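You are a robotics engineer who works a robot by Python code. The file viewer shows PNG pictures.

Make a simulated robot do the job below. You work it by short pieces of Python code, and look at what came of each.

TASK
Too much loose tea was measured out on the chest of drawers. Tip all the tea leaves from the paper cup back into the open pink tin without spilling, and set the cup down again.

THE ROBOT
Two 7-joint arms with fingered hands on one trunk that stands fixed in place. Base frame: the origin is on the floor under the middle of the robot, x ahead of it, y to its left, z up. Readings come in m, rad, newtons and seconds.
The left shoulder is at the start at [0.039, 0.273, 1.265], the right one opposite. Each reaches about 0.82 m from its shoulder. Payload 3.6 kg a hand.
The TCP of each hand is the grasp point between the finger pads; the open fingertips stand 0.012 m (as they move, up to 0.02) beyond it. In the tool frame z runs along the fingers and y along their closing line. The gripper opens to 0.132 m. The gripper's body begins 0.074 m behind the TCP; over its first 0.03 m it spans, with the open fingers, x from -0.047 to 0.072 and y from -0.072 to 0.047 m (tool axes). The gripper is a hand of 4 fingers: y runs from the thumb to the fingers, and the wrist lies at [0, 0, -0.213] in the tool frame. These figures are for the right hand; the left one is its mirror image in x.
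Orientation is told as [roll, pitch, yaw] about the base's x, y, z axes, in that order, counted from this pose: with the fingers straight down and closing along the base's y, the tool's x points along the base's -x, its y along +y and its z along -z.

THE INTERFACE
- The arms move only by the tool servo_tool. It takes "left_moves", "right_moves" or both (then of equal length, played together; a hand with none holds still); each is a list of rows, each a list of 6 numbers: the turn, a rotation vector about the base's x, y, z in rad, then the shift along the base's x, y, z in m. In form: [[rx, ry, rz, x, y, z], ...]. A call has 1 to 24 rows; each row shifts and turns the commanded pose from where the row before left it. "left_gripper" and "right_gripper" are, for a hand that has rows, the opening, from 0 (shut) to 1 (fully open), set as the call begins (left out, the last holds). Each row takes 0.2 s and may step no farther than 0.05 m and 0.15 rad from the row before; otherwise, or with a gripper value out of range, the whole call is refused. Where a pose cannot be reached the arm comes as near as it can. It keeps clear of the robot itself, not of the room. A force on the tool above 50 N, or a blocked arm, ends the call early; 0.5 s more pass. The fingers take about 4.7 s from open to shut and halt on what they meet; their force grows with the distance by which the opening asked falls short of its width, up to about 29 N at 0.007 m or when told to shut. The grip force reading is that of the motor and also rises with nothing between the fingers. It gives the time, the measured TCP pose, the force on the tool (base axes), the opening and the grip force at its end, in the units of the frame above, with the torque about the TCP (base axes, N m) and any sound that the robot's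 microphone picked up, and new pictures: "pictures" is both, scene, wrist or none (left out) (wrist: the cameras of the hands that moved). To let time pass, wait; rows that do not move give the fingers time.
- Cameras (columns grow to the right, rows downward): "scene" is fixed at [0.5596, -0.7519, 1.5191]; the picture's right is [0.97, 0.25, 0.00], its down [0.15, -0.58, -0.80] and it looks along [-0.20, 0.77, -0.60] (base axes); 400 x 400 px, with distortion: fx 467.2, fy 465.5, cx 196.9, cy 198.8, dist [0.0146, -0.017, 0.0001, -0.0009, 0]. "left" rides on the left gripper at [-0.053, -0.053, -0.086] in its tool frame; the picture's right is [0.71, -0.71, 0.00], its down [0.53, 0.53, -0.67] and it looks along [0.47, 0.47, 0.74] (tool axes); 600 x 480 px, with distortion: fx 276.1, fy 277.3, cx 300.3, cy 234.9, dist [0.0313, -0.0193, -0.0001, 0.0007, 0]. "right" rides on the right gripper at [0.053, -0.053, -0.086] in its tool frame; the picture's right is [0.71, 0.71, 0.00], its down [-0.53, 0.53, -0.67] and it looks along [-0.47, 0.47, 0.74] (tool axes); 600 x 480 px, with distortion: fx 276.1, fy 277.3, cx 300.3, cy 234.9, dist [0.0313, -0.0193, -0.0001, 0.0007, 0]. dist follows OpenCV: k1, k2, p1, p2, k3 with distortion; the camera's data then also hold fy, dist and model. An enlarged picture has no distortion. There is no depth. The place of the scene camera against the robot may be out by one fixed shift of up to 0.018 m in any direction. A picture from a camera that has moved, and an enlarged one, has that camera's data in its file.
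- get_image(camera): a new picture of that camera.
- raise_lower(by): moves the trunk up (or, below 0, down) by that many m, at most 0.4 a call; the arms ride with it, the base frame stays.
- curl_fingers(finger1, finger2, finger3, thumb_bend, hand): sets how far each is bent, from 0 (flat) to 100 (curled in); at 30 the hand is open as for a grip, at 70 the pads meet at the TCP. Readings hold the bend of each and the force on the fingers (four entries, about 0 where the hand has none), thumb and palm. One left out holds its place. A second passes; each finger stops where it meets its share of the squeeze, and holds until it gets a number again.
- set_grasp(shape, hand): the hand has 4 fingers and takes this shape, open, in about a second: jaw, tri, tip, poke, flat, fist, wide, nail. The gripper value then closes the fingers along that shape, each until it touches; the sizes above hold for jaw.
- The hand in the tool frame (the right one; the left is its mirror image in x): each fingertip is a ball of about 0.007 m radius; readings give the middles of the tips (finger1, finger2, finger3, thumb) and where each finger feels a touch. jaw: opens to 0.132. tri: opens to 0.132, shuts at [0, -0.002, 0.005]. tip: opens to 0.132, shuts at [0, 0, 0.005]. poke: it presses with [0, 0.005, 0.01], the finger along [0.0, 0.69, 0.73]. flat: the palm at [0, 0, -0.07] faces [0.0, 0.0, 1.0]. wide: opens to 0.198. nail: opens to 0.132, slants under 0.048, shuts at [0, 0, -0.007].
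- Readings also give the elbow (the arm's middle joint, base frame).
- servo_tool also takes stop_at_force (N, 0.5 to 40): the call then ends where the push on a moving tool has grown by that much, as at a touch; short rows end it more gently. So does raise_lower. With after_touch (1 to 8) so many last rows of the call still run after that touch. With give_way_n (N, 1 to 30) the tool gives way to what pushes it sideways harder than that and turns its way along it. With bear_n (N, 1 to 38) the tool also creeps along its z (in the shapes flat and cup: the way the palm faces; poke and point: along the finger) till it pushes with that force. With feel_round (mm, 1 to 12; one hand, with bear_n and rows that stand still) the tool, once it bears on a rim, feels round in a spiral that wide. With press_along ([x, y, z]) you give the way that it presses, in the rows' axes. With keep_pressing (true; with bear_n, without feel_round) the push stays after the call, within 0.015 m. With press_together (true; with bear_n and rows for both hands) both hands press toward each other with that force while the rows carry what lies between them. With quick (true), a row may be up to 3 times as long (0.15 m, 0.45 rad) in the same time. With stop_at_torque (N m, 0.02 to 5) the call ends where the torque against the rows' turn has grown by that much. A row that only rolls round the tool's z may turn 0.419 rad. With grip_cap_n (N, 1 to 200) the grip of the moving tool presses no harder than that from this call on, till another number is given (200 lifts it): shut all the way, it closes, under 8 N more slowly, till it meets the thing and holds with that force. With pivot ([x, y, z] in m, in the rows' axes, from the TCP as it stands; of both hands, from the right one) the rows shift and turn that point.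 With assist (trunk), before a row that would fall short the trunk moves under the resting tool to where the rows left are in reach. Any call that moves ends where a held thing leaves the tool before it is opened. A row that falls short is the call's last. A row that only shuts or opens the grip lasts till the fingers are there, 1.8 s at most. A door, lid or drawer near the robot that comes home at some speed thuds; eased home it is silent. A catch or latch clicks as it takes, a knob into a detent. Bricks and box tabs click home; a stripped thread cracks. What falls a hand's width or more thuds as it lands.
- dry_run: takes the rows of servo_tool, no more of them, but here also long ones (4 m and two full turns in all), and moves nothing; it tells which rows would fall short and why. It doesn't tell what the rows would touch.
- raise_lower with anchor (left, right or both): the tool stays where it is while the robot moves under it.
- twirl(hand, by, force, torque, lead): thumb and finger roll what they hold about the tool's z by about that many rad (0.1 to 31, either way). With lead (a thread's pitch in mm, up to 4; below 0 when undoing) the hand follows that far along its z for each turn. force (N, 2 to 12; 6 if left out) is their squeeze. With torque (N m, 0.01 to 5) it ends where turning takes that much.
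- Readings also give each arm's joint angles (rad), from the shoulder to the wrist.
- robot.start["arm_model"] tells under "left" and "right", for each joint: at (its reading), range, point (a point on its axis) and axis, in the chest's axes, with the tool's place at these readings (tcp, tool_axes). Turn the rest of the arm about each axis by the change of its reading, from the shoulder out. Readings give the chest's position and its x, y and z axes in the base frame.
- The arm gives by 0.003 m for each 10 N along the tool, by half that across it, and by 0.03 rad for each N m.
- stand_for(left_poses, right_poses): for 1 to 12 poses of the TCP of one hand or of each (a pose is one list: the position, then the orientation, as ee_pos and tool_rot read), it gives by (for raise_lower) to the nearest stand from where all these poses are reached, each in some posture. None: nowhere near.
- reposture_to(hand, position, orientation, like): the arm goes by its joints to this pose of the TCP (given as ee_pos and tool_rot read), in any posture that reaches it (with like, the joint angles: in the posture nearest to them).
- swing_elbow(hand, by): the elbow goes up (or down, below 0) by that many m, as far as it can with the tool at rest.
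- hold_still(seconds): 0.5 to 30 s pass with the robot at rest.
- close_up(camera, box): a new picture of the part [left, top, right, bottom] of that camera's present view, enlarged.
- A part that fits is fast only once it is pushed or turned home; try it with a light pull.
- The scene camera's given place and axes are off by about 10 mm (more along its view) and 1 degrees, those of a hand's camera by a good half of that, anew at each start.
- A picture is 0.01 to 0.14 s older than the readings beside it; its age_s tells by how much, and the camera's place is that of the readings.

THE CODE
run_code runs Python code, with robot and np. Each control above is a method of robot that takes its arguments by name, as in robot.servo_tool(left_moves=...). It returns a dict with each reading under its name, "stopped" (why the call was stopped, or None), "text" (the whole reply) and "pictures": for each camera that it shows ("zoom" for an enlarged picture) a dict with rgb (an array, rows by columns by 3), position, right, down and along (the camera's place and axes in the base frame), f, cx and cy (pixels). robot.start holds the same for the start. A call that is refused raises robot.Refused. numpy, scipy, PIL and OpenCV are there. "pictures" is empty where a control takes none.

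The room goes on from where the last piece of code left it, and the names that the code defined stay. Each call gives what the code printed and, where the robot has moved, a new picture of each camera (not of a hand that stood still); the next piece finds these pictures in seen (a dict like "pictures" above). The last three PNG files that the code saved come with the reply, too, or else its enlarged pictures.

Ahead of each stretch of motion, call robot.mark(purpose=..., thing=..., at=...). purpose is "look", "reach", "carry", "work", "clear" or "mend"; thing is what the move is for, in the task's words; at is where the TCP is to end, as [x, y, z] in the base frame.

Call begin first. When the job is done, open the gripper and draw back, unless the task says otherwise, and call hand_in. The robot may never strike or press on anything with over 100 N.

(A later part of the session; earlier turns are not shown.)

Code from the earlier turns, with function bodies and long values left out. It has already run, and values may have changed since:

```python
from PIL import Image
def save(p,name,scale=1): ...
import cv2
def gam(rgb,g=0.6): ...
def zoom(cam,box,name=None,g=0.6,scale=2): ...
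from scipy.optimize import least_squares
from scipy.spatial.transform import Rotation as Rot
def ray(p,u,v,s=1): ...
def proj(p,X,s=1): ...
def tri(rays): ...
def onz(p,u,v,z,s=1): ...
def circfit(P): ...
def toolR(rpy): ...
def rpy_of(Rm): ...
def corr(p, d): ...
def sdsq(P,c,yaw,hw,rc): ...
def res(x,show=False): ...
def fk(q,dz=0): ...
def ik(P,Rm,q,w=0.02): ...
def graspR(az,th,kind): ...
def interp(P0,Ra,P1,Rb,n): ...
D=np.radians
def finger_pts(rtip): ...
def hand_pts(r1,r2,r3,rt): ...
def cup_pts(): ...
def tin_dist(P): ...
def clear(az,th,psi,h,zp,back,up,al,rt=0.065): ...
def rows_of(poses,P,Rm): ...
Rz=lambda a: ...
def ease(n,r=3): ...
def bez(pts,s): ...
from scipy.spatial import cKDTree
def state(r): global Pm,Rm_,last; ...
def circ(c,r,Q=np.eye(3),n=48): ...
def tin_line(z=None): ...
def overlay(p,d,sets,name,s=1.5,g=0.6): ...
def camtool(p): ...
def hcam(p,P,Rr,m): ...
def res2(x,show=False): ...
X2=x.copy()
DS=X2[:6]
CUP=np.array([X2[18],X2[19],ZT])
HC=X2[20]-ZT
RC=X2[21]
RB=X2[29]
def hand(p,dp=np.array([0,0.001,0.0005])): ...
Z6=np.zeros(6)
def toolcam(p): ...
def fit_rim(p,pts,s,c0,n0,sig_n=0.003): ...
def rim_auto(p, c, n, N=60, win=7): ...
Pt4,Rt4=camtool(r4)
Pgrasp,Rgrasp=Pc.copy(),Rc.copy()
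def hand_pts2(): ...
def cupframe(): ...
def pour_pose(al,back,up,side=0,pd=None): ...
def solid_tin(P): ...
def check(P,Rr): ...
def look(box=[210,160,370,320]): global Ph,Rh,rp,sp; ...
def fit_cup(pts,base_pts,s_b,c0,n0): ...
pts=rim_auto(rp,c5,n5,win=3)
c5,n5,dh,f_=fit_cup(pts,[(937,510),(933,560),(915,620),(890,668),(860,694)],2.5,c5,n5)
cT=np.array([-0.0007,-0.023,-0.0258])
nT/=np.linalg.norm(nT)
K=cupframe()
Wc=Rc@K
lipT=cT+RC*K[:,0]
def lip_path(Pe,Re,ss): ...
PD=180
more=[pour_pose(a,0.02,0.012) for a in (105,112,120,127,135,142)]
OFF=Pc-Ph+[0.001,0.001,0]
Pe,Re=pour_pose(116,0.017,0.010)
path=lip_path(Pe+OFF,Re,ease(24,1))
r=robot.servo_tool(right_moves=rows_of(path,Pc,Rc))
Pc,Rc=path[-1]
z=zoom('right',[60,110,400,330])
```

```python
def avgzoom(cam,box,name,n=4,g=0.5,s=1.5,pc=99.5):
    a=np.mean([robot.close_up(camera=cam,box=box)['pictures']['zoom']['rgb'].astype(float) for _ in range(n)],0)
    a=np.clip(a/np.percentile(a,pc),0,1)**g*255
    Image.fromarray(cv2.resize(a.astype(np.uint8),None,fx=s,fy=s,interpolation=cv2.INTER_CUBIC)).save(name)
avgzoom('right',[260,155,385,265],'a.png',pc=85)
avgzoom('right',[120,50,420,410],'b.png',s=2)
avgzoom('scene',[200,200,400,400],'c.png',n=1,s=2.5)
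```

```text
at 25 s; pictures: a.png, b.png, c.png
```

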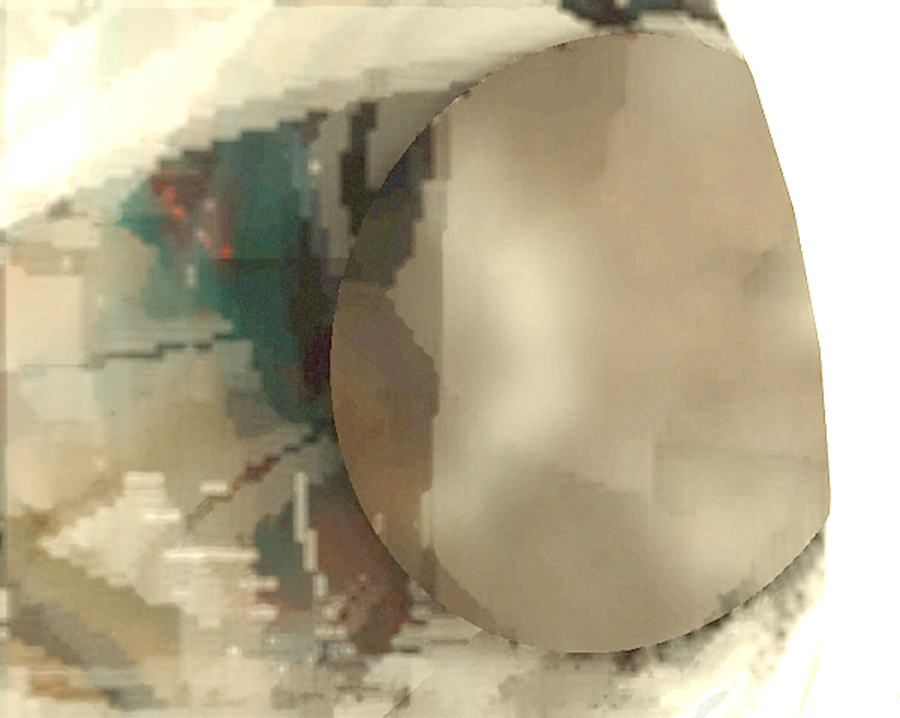

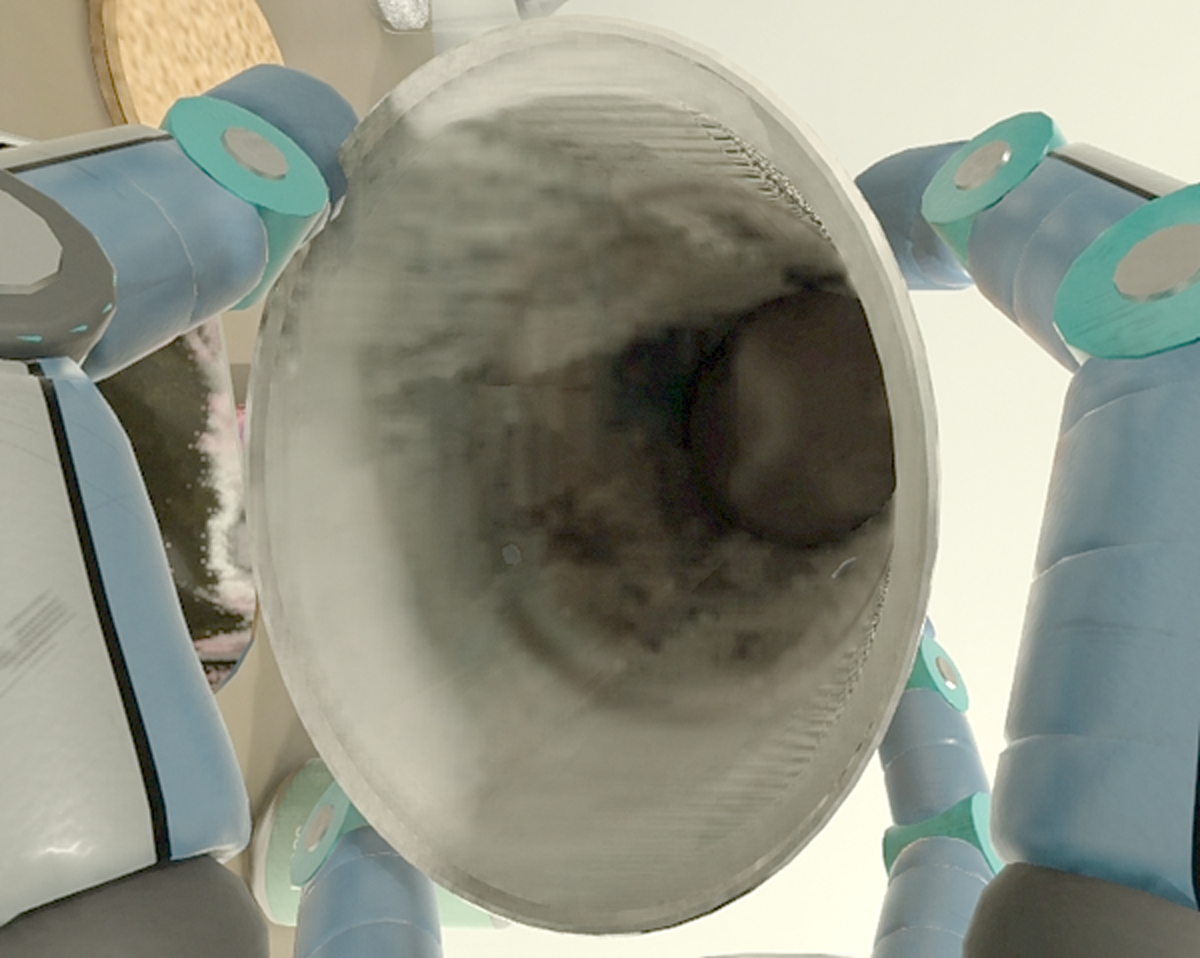

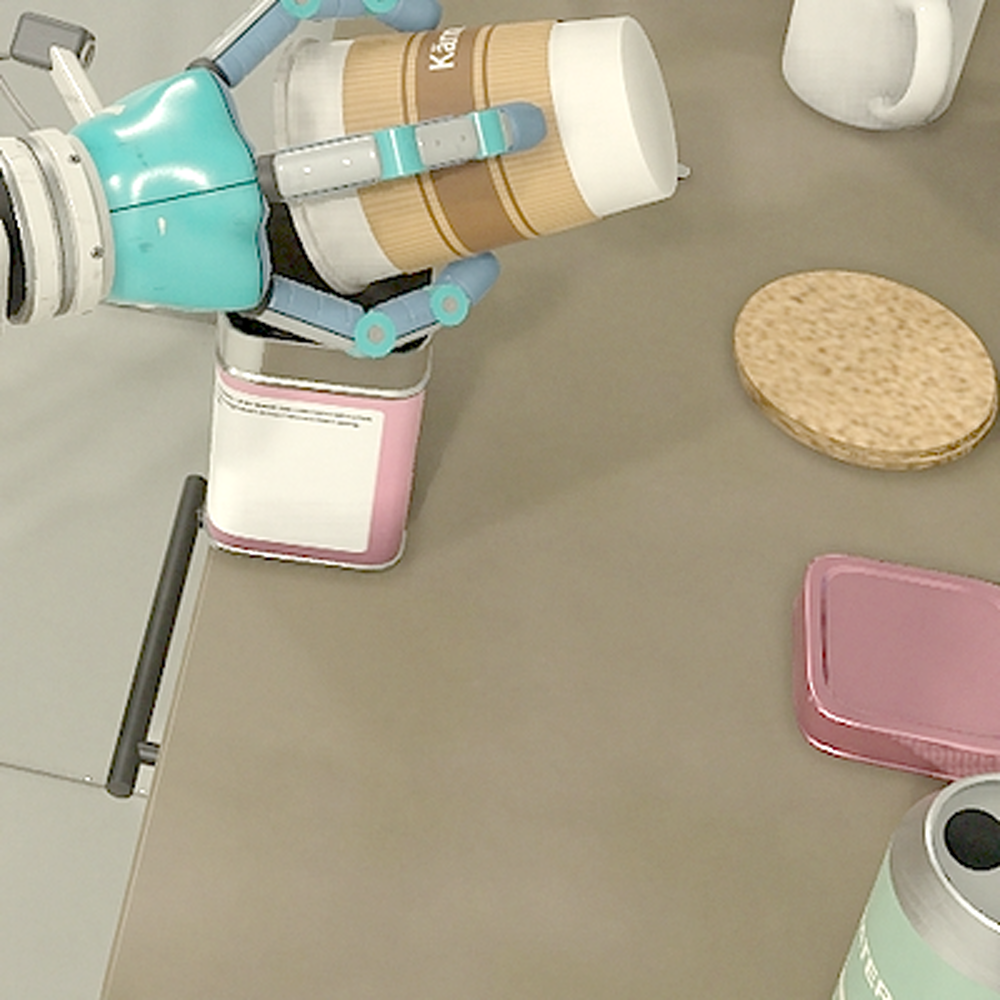

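```python
cT=np.array([-0.0007,-0.023,-0.0258])+0.0035*nT;HC=0.110;CPT=cup_pts();K=cupframe()
Wg=Rgrasp@K;pd0=np.degrees(np.arctan2(Wg[1,0],Wg[0,0]))
Rd=Rz(D(pd0))@K.T
OFFg=Pgrasp-(Pt4+[0,0.001,0.0005]);print(OFFg)
Pd=CUP+[0,0,0.001]-Rd@(cT-HC*nT)+OFFg;print(Pd,Pgrasp,pd0)
Pa=Pd+[0,0,0.012]
back=[]
for s in ease(24):
    w=np.clip(s/0.93,0,1);wy=np.clip((s-0.2)/0.75,0,1);wy=wy*wy*(3-2*wy)
    Rr=pour_pose(116*(1-w)**1.25,0,0,pd=PD+(pd0-PD)*wy)[1]
    back.append((bez([Pc,Pc+[0.075,0.0,0.035],np.array([0.60,-0.20,1.0]),Pa+[0,0,0.07],Pa],s),Rr))
for P,Rr in back: print(check(P-OFF,Rr))
rows=rows_of(back,Pc,Rc);A=np.array(rows);print(np.linalg.norm(A[:,:3],axis=1).max(),np.linalg.norm(A[:,3:],axis=1).max())
print(robot.dry_run(right_moves=rows)['text'])
```

```text
[0.0015 0.     0.0008]
[ 0.5301 -0.3115  0.8936] [ 0.5307 -0.3084  0.893 ] 129.03194158212835
tilt 114 hand th  18 cup  22 top 123 can 177
tilt 110 hand f3  22 cup  23 top 127 can 172
tilt 105 hand f3  26 cup  26 top 133 can 165
tilt  98 hand f3  32 cup  31 top 140 can 155
tilt  91 hand f3  37 cup  36 top 146 can 144
tilt  84 hand f3  42 cup  40 top 151 can 133
tilt  77 hand f3  47 cup  43 top 145 can 121
tilt  70 hand f3  51 cup  46 top 136 can 109
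tilt  63 hand f3  55 cup  47 top 127 can  97
tilt  57 hand f3  60 cup  49 top 119 can  88
tilt  50 hand th  62 cup  51 top 111 can  80
tilt  44 hand th  63 cup  54 top 103 can  74
tilt  38 hand th  65 cup  60 top  95 can  71
tilt  32 hand th  68 cup  66 top  87 can  73
tilt  27 hand th  73 cup  74 top  80 can  80
tilt  21 hand th  79 cup  83 top  73 can  89
tilt  16 hand th  86 cup  91 top  65 can  99
tilt  11 hand th  93 cup  99 top  58 can 104
tilt   7 hand th 100 cup 106 top  50 can 106
tilt   3 hand th 106 cup 113 top  41 can 110
tilt   0 hand th 109 cup 117 top  32 can 114
tilt   0 hand th 110 cup 118 top  23 can 115
tilt   0 hand th 110 cup 118 top  16 can 116
tilt   0 hand th 110 cup 118 top  13 can 116
0.134096635324864 0.016342757023619023
every row is in reach
right fingertips at the last pose, as now bent (base frame): [[0.57, -0.32, 0.903], [0.519, -0.347, 0.867], [0.489, -0.298, 0.903], [0.539, -0.27, 0.94]]
at 25 s; pictures: scene
```

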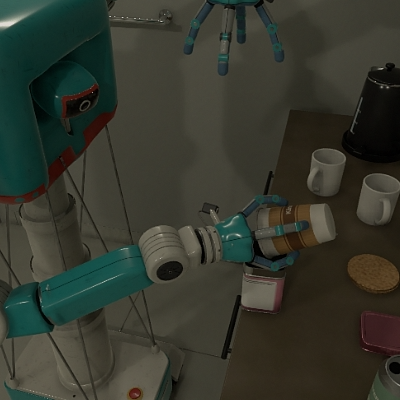

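```python
robot.mark(purpose='carry',thing='paper cup',at=[float(v) for v in Pd])
r=robot.servo_tool(right_moves=rows,grip_cap_n=4);Pc,Rc=back[-1];state(r)
if r['stopped'] is None and np.linalg.norm(Pm-Pa)<0.006:
    down=[(Pa-[0,0,d],Rc) for d in (0.004,0.007,0.0095,0.011,0.012,0.013,0.014)]
    r=robot.servo_tool(right_moves=rows_of(down,Pc,Rc),stop_at_force=2.0);state(r)
look([200,290,310,400])
avgzoom('scene',[222,232,308,318],'c.png',n=1,s=2)
```

```text
stopped: None
t: 30.5
right_ee_pos: [0.5283, -0.3127, 0.9064]
right_tool_rot: [-0.738, 0.003, 2.884]
right_force: [0.7, 0.4, -0.4]
right_torque: [0.01, 0.03, -0.04]
right_gripper_width: 0.0833
right_gripper_force: 3.5
right_shape: jaw
right_bend: [48.0, 42.0, 49.0, 43.0]
right_finger forces: [4.5, 3.9, 4.6, 0.1, 6.4, 0.0]
right_fingertips: [[0.0421, 0.0004, 0.0044], [-0.0003, 0.0536, 0.005], [-0.0418, 0.0003, 0.0051], [-0.0001, -0.0552, 0.0049]]
right_touch: [[0.0379, 0.0014, 0.0037], [0.0006, 0.0488, 0.0079], [-0.0386, 0.001, 0.0039], [-0.0001, -0.0505, -0.0032]]
right_joint angles: [0.534, 0.419, 0.211, 1.267, -2.098, 1.721, -1.302]
right_elbow: [0.2121, -0.3973, 1.0099]
right joints allow a turn about the tool's z of: [4.538, -1.745]
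trunk travel left (down, up): [-0.511, 0.164]
chest position: [0.0025, -0.0017, 1.2337]
stopped: stopped in row 7 (right hand): the force on the tool changed by as much as was asked; the commanded pose now lies on the row's line, as far along as the tool got
t: 32.7
right_ee_pos: [0.5287, -0.312, 0.8931]
right_tool_rot: [-0.738, 0.003, 2.884]
right_force: [-1.0, 0.2, 2.0]
right_torque: [0.03, -0.01, -0.01]
right_gripper_width: 0.0832
right_gripper_force: 4.3
right_shape: jaw
right_bend: [48.0, 42.0, 49.0, 43.0]
right_finger forces: [4.3, 3.5, 4.3, 0.1, 6.4, 0.0]
right_fingertips: [[0.0421, 0.0004, 0.0044], [-0.0003, 0.0536, 0.005], [-0.0418, 0.0003, 0.0051], [-0.0001, -0.0552, 0.0049]]
right_touch: [[0.0371, 0.0002, 0.0036], [0.0001, 0.0487, 0.0076], [-0.0378, 0.0004, 0.0045], [-0.0002, -0.0505, -0.0033]]
right_joint angles: [0.525, 0.415, 0.202, 1.237, -2.1, 1.693, -1.332]
right_elbow: [0.208, -0.3952, 1.0104]
right joints allow a turn about the tool's z of: [4.712, -1.745]
trunk travel left (down, up): [-0.511, 0.165]
chest position: [0.0024, -0.0016, 1.2337]
stopped in row 7 (right hand): the force on the tool changed by as much as was asked; the commanded pose now lies on the row's line, as far along as the tool got
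hand [ 0.5275 -0.3124  0.8924] tilt   0 hand th 107 cup 115 top   1 can 116
lip from tin middle (along, left, up) [ 0.0133  0.1617 -0.0007]
at 33 s; pictures: scene, right, a.png, b.png, c.png
```

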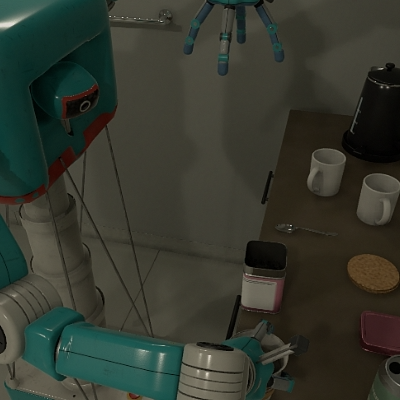

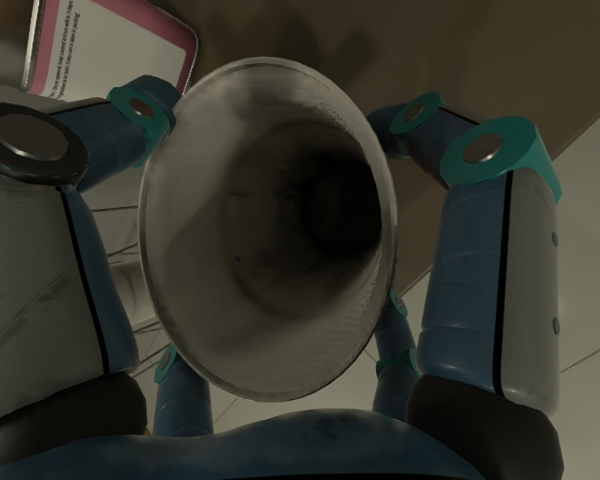

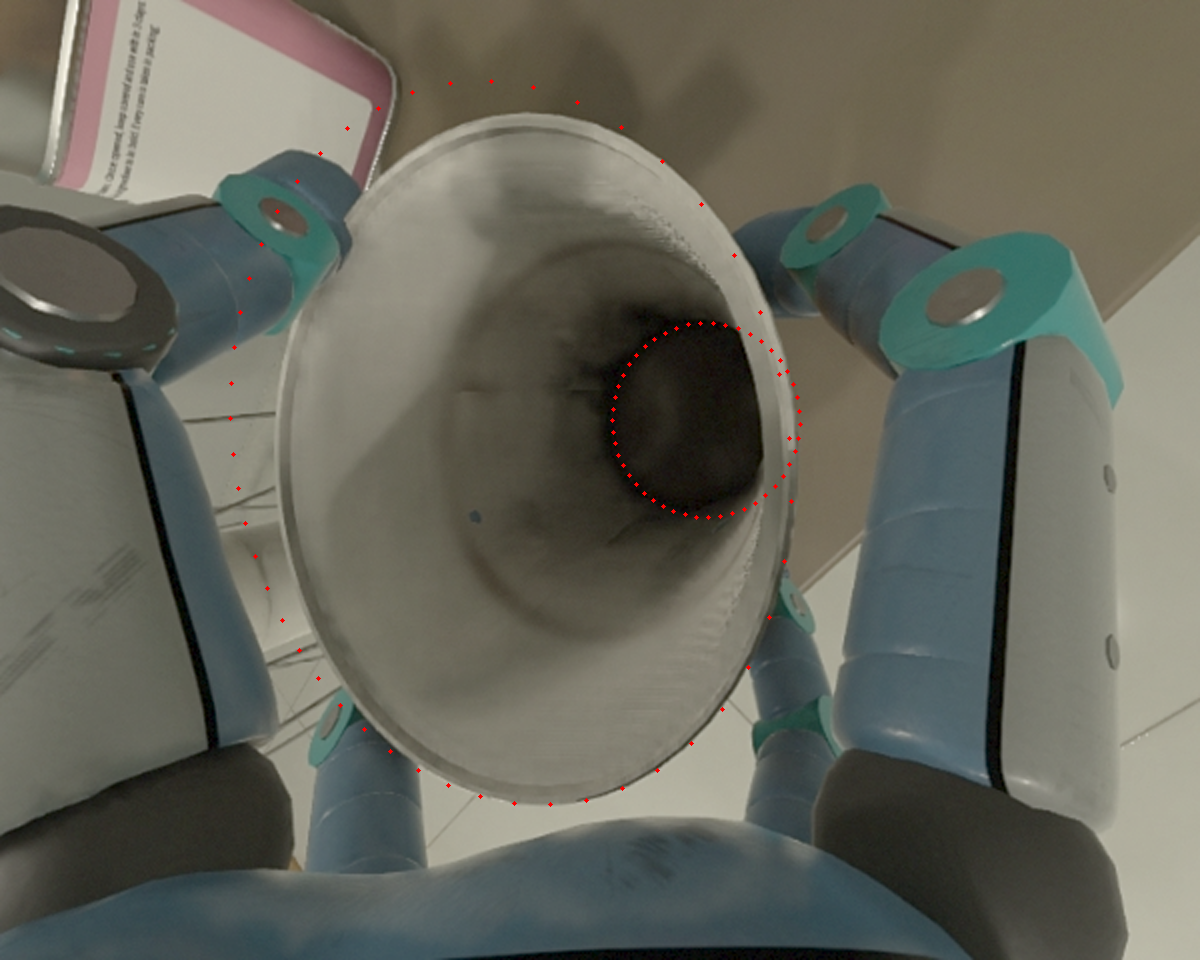

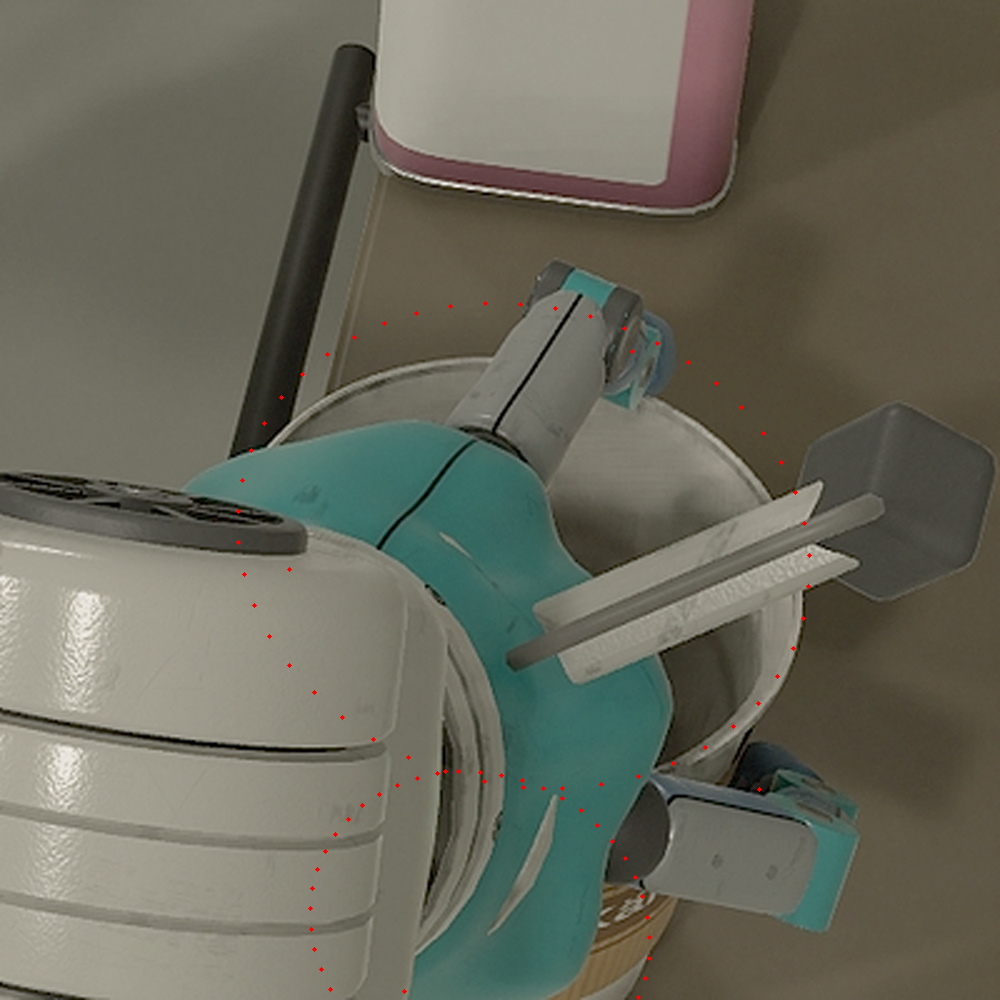

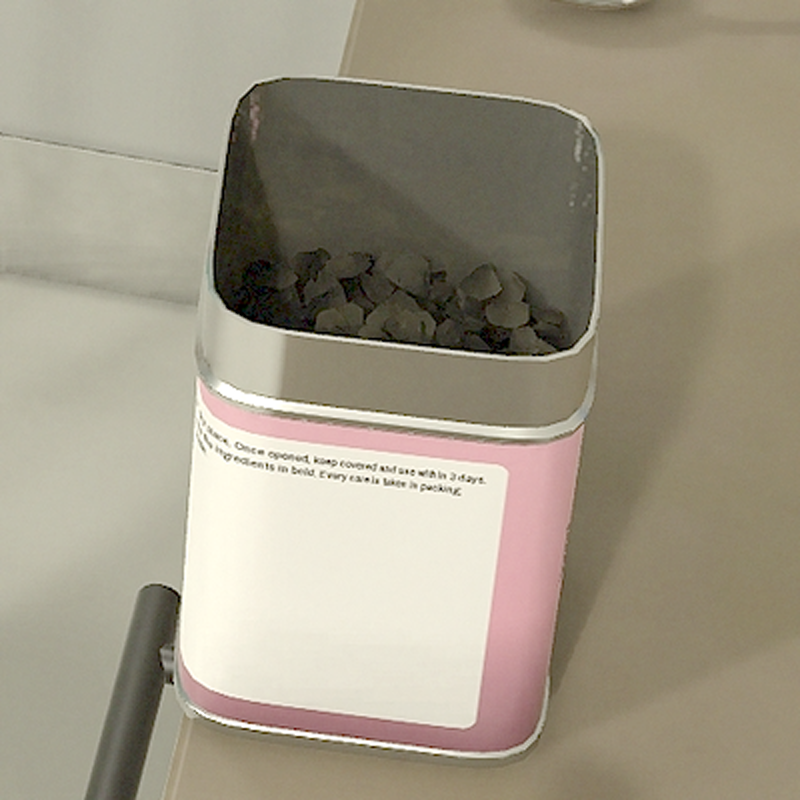

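```python
Pc=Pa-[0,0,0.0135]
Pend=Pc-0.13*Rc[:,2]+[0,0,0.07]
robot.mark(purpose='clear',thing='paper cup',at=[float(v) for v in Pend])
r=robot.servo_tool(right_moves=[[0]*6],right_gripper=1.0);state(r)
if max(r['right_finger forces'])<0.5 and r['right_gripper_width']>0.12:
    out=[(bez([Pc,Pc-0.08*Rc[:,2],Pc-0.12*Rc[:,2],Pend],s),Rc) for s in ease(12,3)]
    Ho,_=hand_pts(.073,.073,.073,.073);kt=cKDTree(CPT+CUP)
    cl=[round(float((kt.query(P-OFFg+Ho[:,:3]@Rr.T)[0]-Ho[:,3]).min()),3) for P,Rr in out];print(cl)
    if min(cl)>0.002:
        r=robot.servo_tool(right_moves=rows_of(out,Pc,Rc));Pc,Rc=out[-1];state(r)
avgzoom('scene',[215,312,303,400],'a.png',n=1,s=2,g=0.7)
avgzoom('scene',[100,180,320,400],'b.png',n=2,s=2.5,g=0.7)
avgzoom('right',[150,0,450,240],'c.png',n=2,s=2)
```

```text
stopped: None
t: 34.1
right_ee_pos: [0.5283, -0.3115, 0.893]
right_tool_rot: [-0.738, 0.003, 2.884]
right_force: [0.0, 0.1, -0.2]
right_mean force: [-0.09, -0.05, 0.15]
right_torque: [-0.04, 0.0, -0.02]
right_gripper_width: 0.1303
right_gripper_force: 0.1
right_shape: jaw
right_bend: [30.0, 30.0, 30.0, 31.0]
right_finger forces: [0.1, 0.0, 0.0, 0.0, 0.0, 0.0]
right_fingertips: [[0.0728, -0.0001, 0.0052], [0.0003, 0.0731, 0.0045], [-0.0717, -0.0001, 0.0043], [0.0003, -0.0719, 0.0047]]
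right_joint angles: [0.524, 0.415, 0.201, 1.243, -2.1, 1.693, -1.328]
right_elbow: [0.2091, -0.395, 1.0065]
right joints allow a turn about the tool's z of: [4.712, -1.745]
trunk travel left (down, up): [-0.511, 0.165]
chest position: [0.0026, -0.0017, 1.2337]
[0.008, 0.014, 0.022, 0.029, 0.039, 0.052, 0.067, 0.078, 0.09, 0.1, 0.108, 0.112]
stopped: None
t: 36.9
right_ee_pos: [0.5046, -0.3964, 1.0597]
right_tool_rot: [-0.738, 0.005, 2.884]
right_force: [0.7, -0.3, -0.7]
right_torque: [0.0, 0.01, 0.02]
right_gripper_width: 0.1302
right_gripper_force: 0.1
right_shape: jaw
right_bend: [30.0, 30.0, 30.0, 31.0]
right_finger forces: [0.0, 0.1, 0.0, 0.0, 0.0, 0.0]
right_fingertips: [[0.0724, -0.0002, 0.006], [0.0003, 0.0731, 0.0045], [-0.0717, -0.0001, 0.0043], [0.0003, -0.0719, 0.0047]]
right_joint angles: [0.606, 0.909, 0.035, 1.365, -1.559, 1.754, -1.084]
right_elbow: [0.2007, -0.5106, 1.105]
right joints allow a turn about the tool's z of: [4.014, -1.92]
trunk travel left (down, up): [-0.511, 0.165]
chest position: [0.0025, -0.0001, 1.2351]
at 37 s; pictures: scene, right, a.png, b.png, c.png
```

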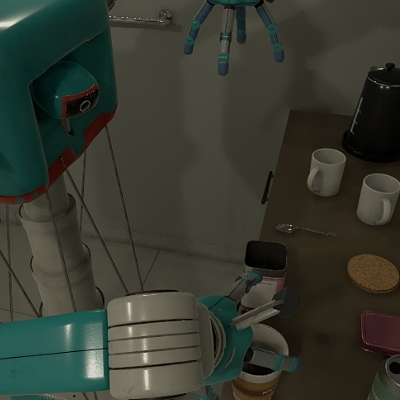

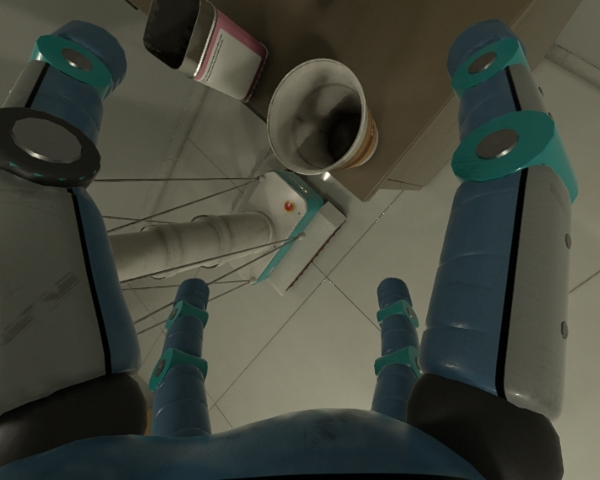

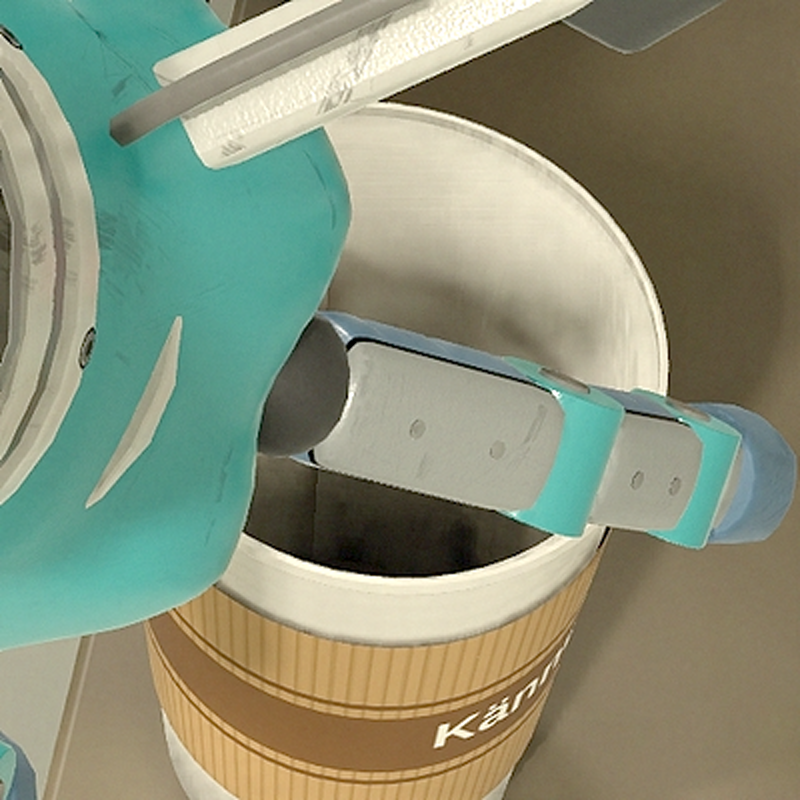

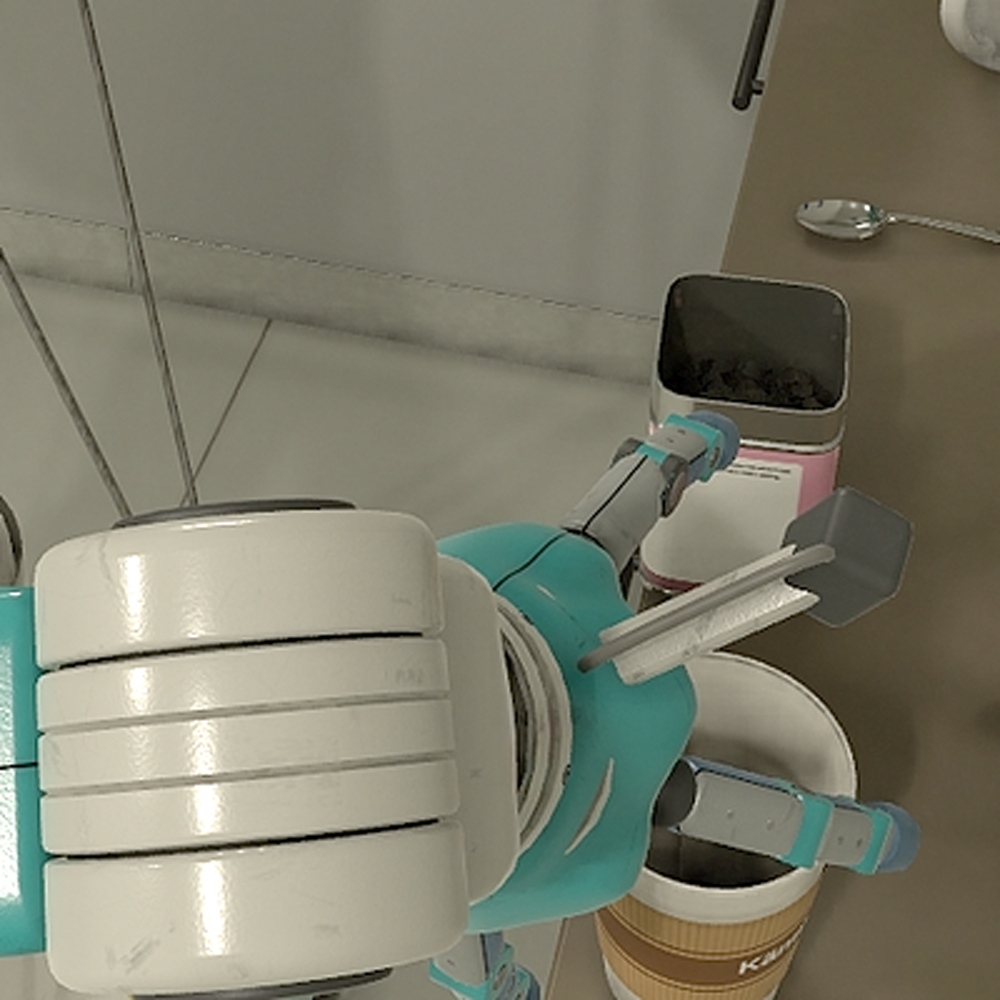

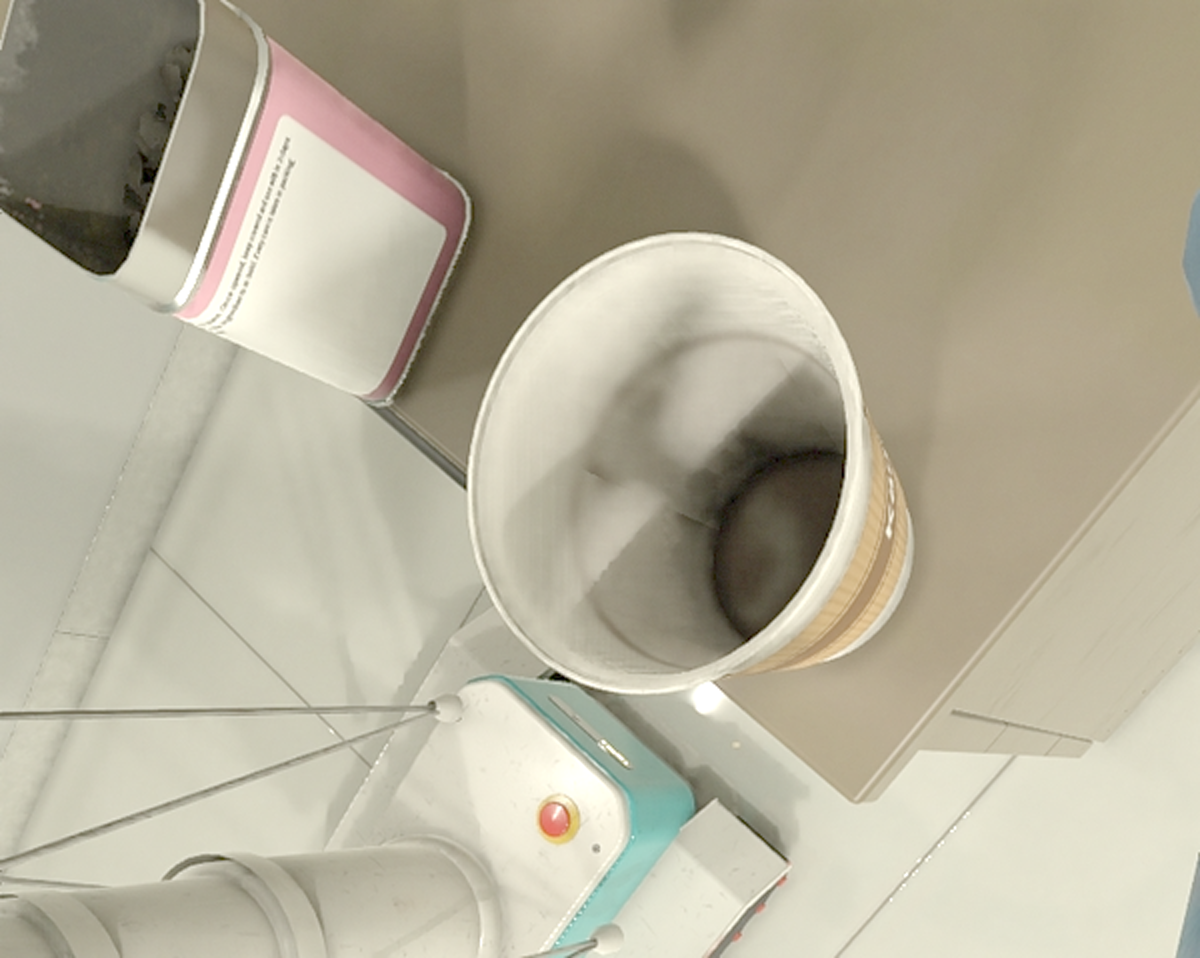

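```python
avgzoom('left',[150,0,400,200],'a.png',n=2,s=1.5,g=0.7)
avgzoom('right',[130,50,290,180],'b.png',n=2,s=1.5,g=0.8)
z=zoom('right',[245,50,395,180]);q=hand(z)
overlay(q,Z6,[circ(np.array([CUP[0]-0.002,CUP[1]-0.0015,X2[20]]),RC)],'c.png')
```

```text
at 37 s; pictures: a.png, b.png, c.png
```

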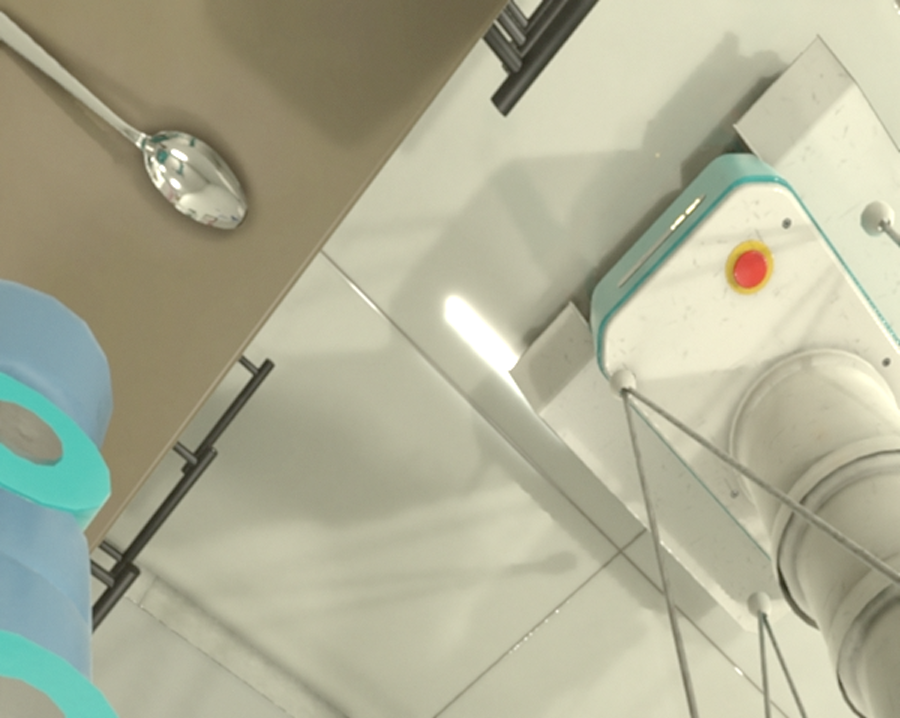

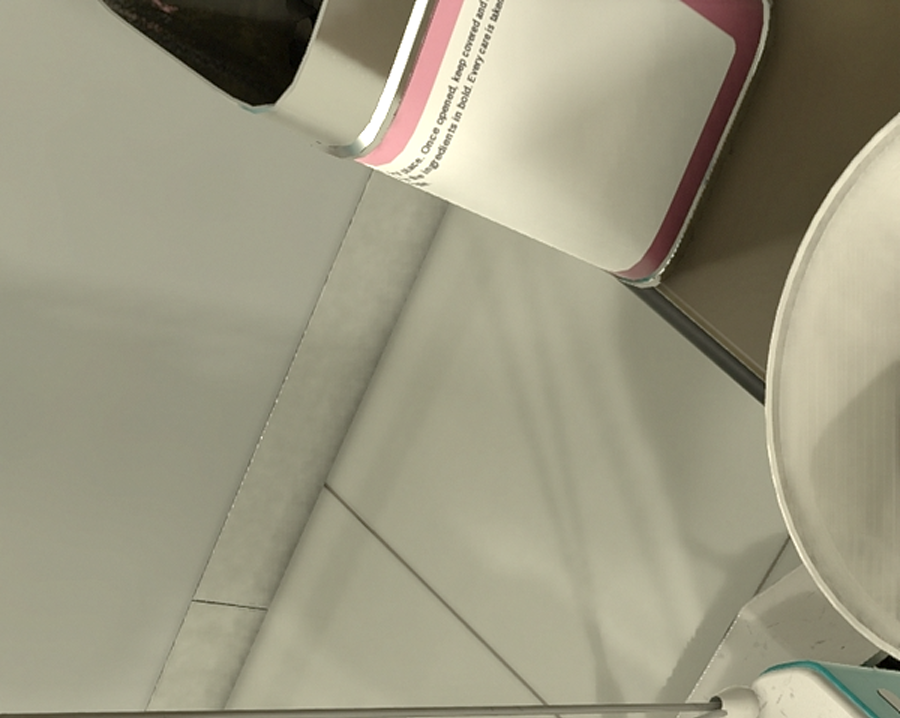

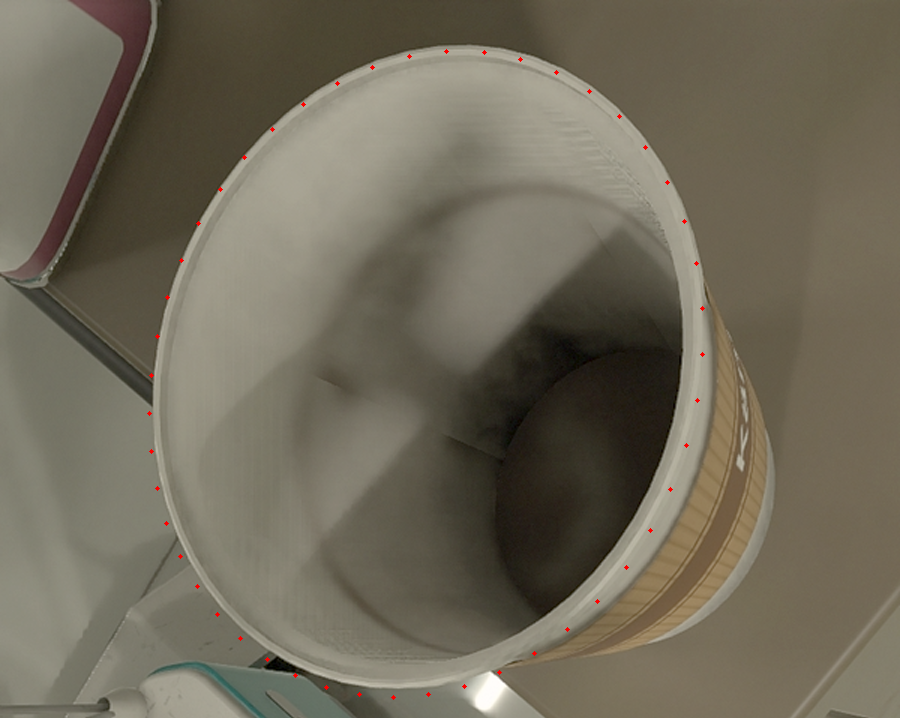

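Request:
hand_in()

```text
Handed in.
```

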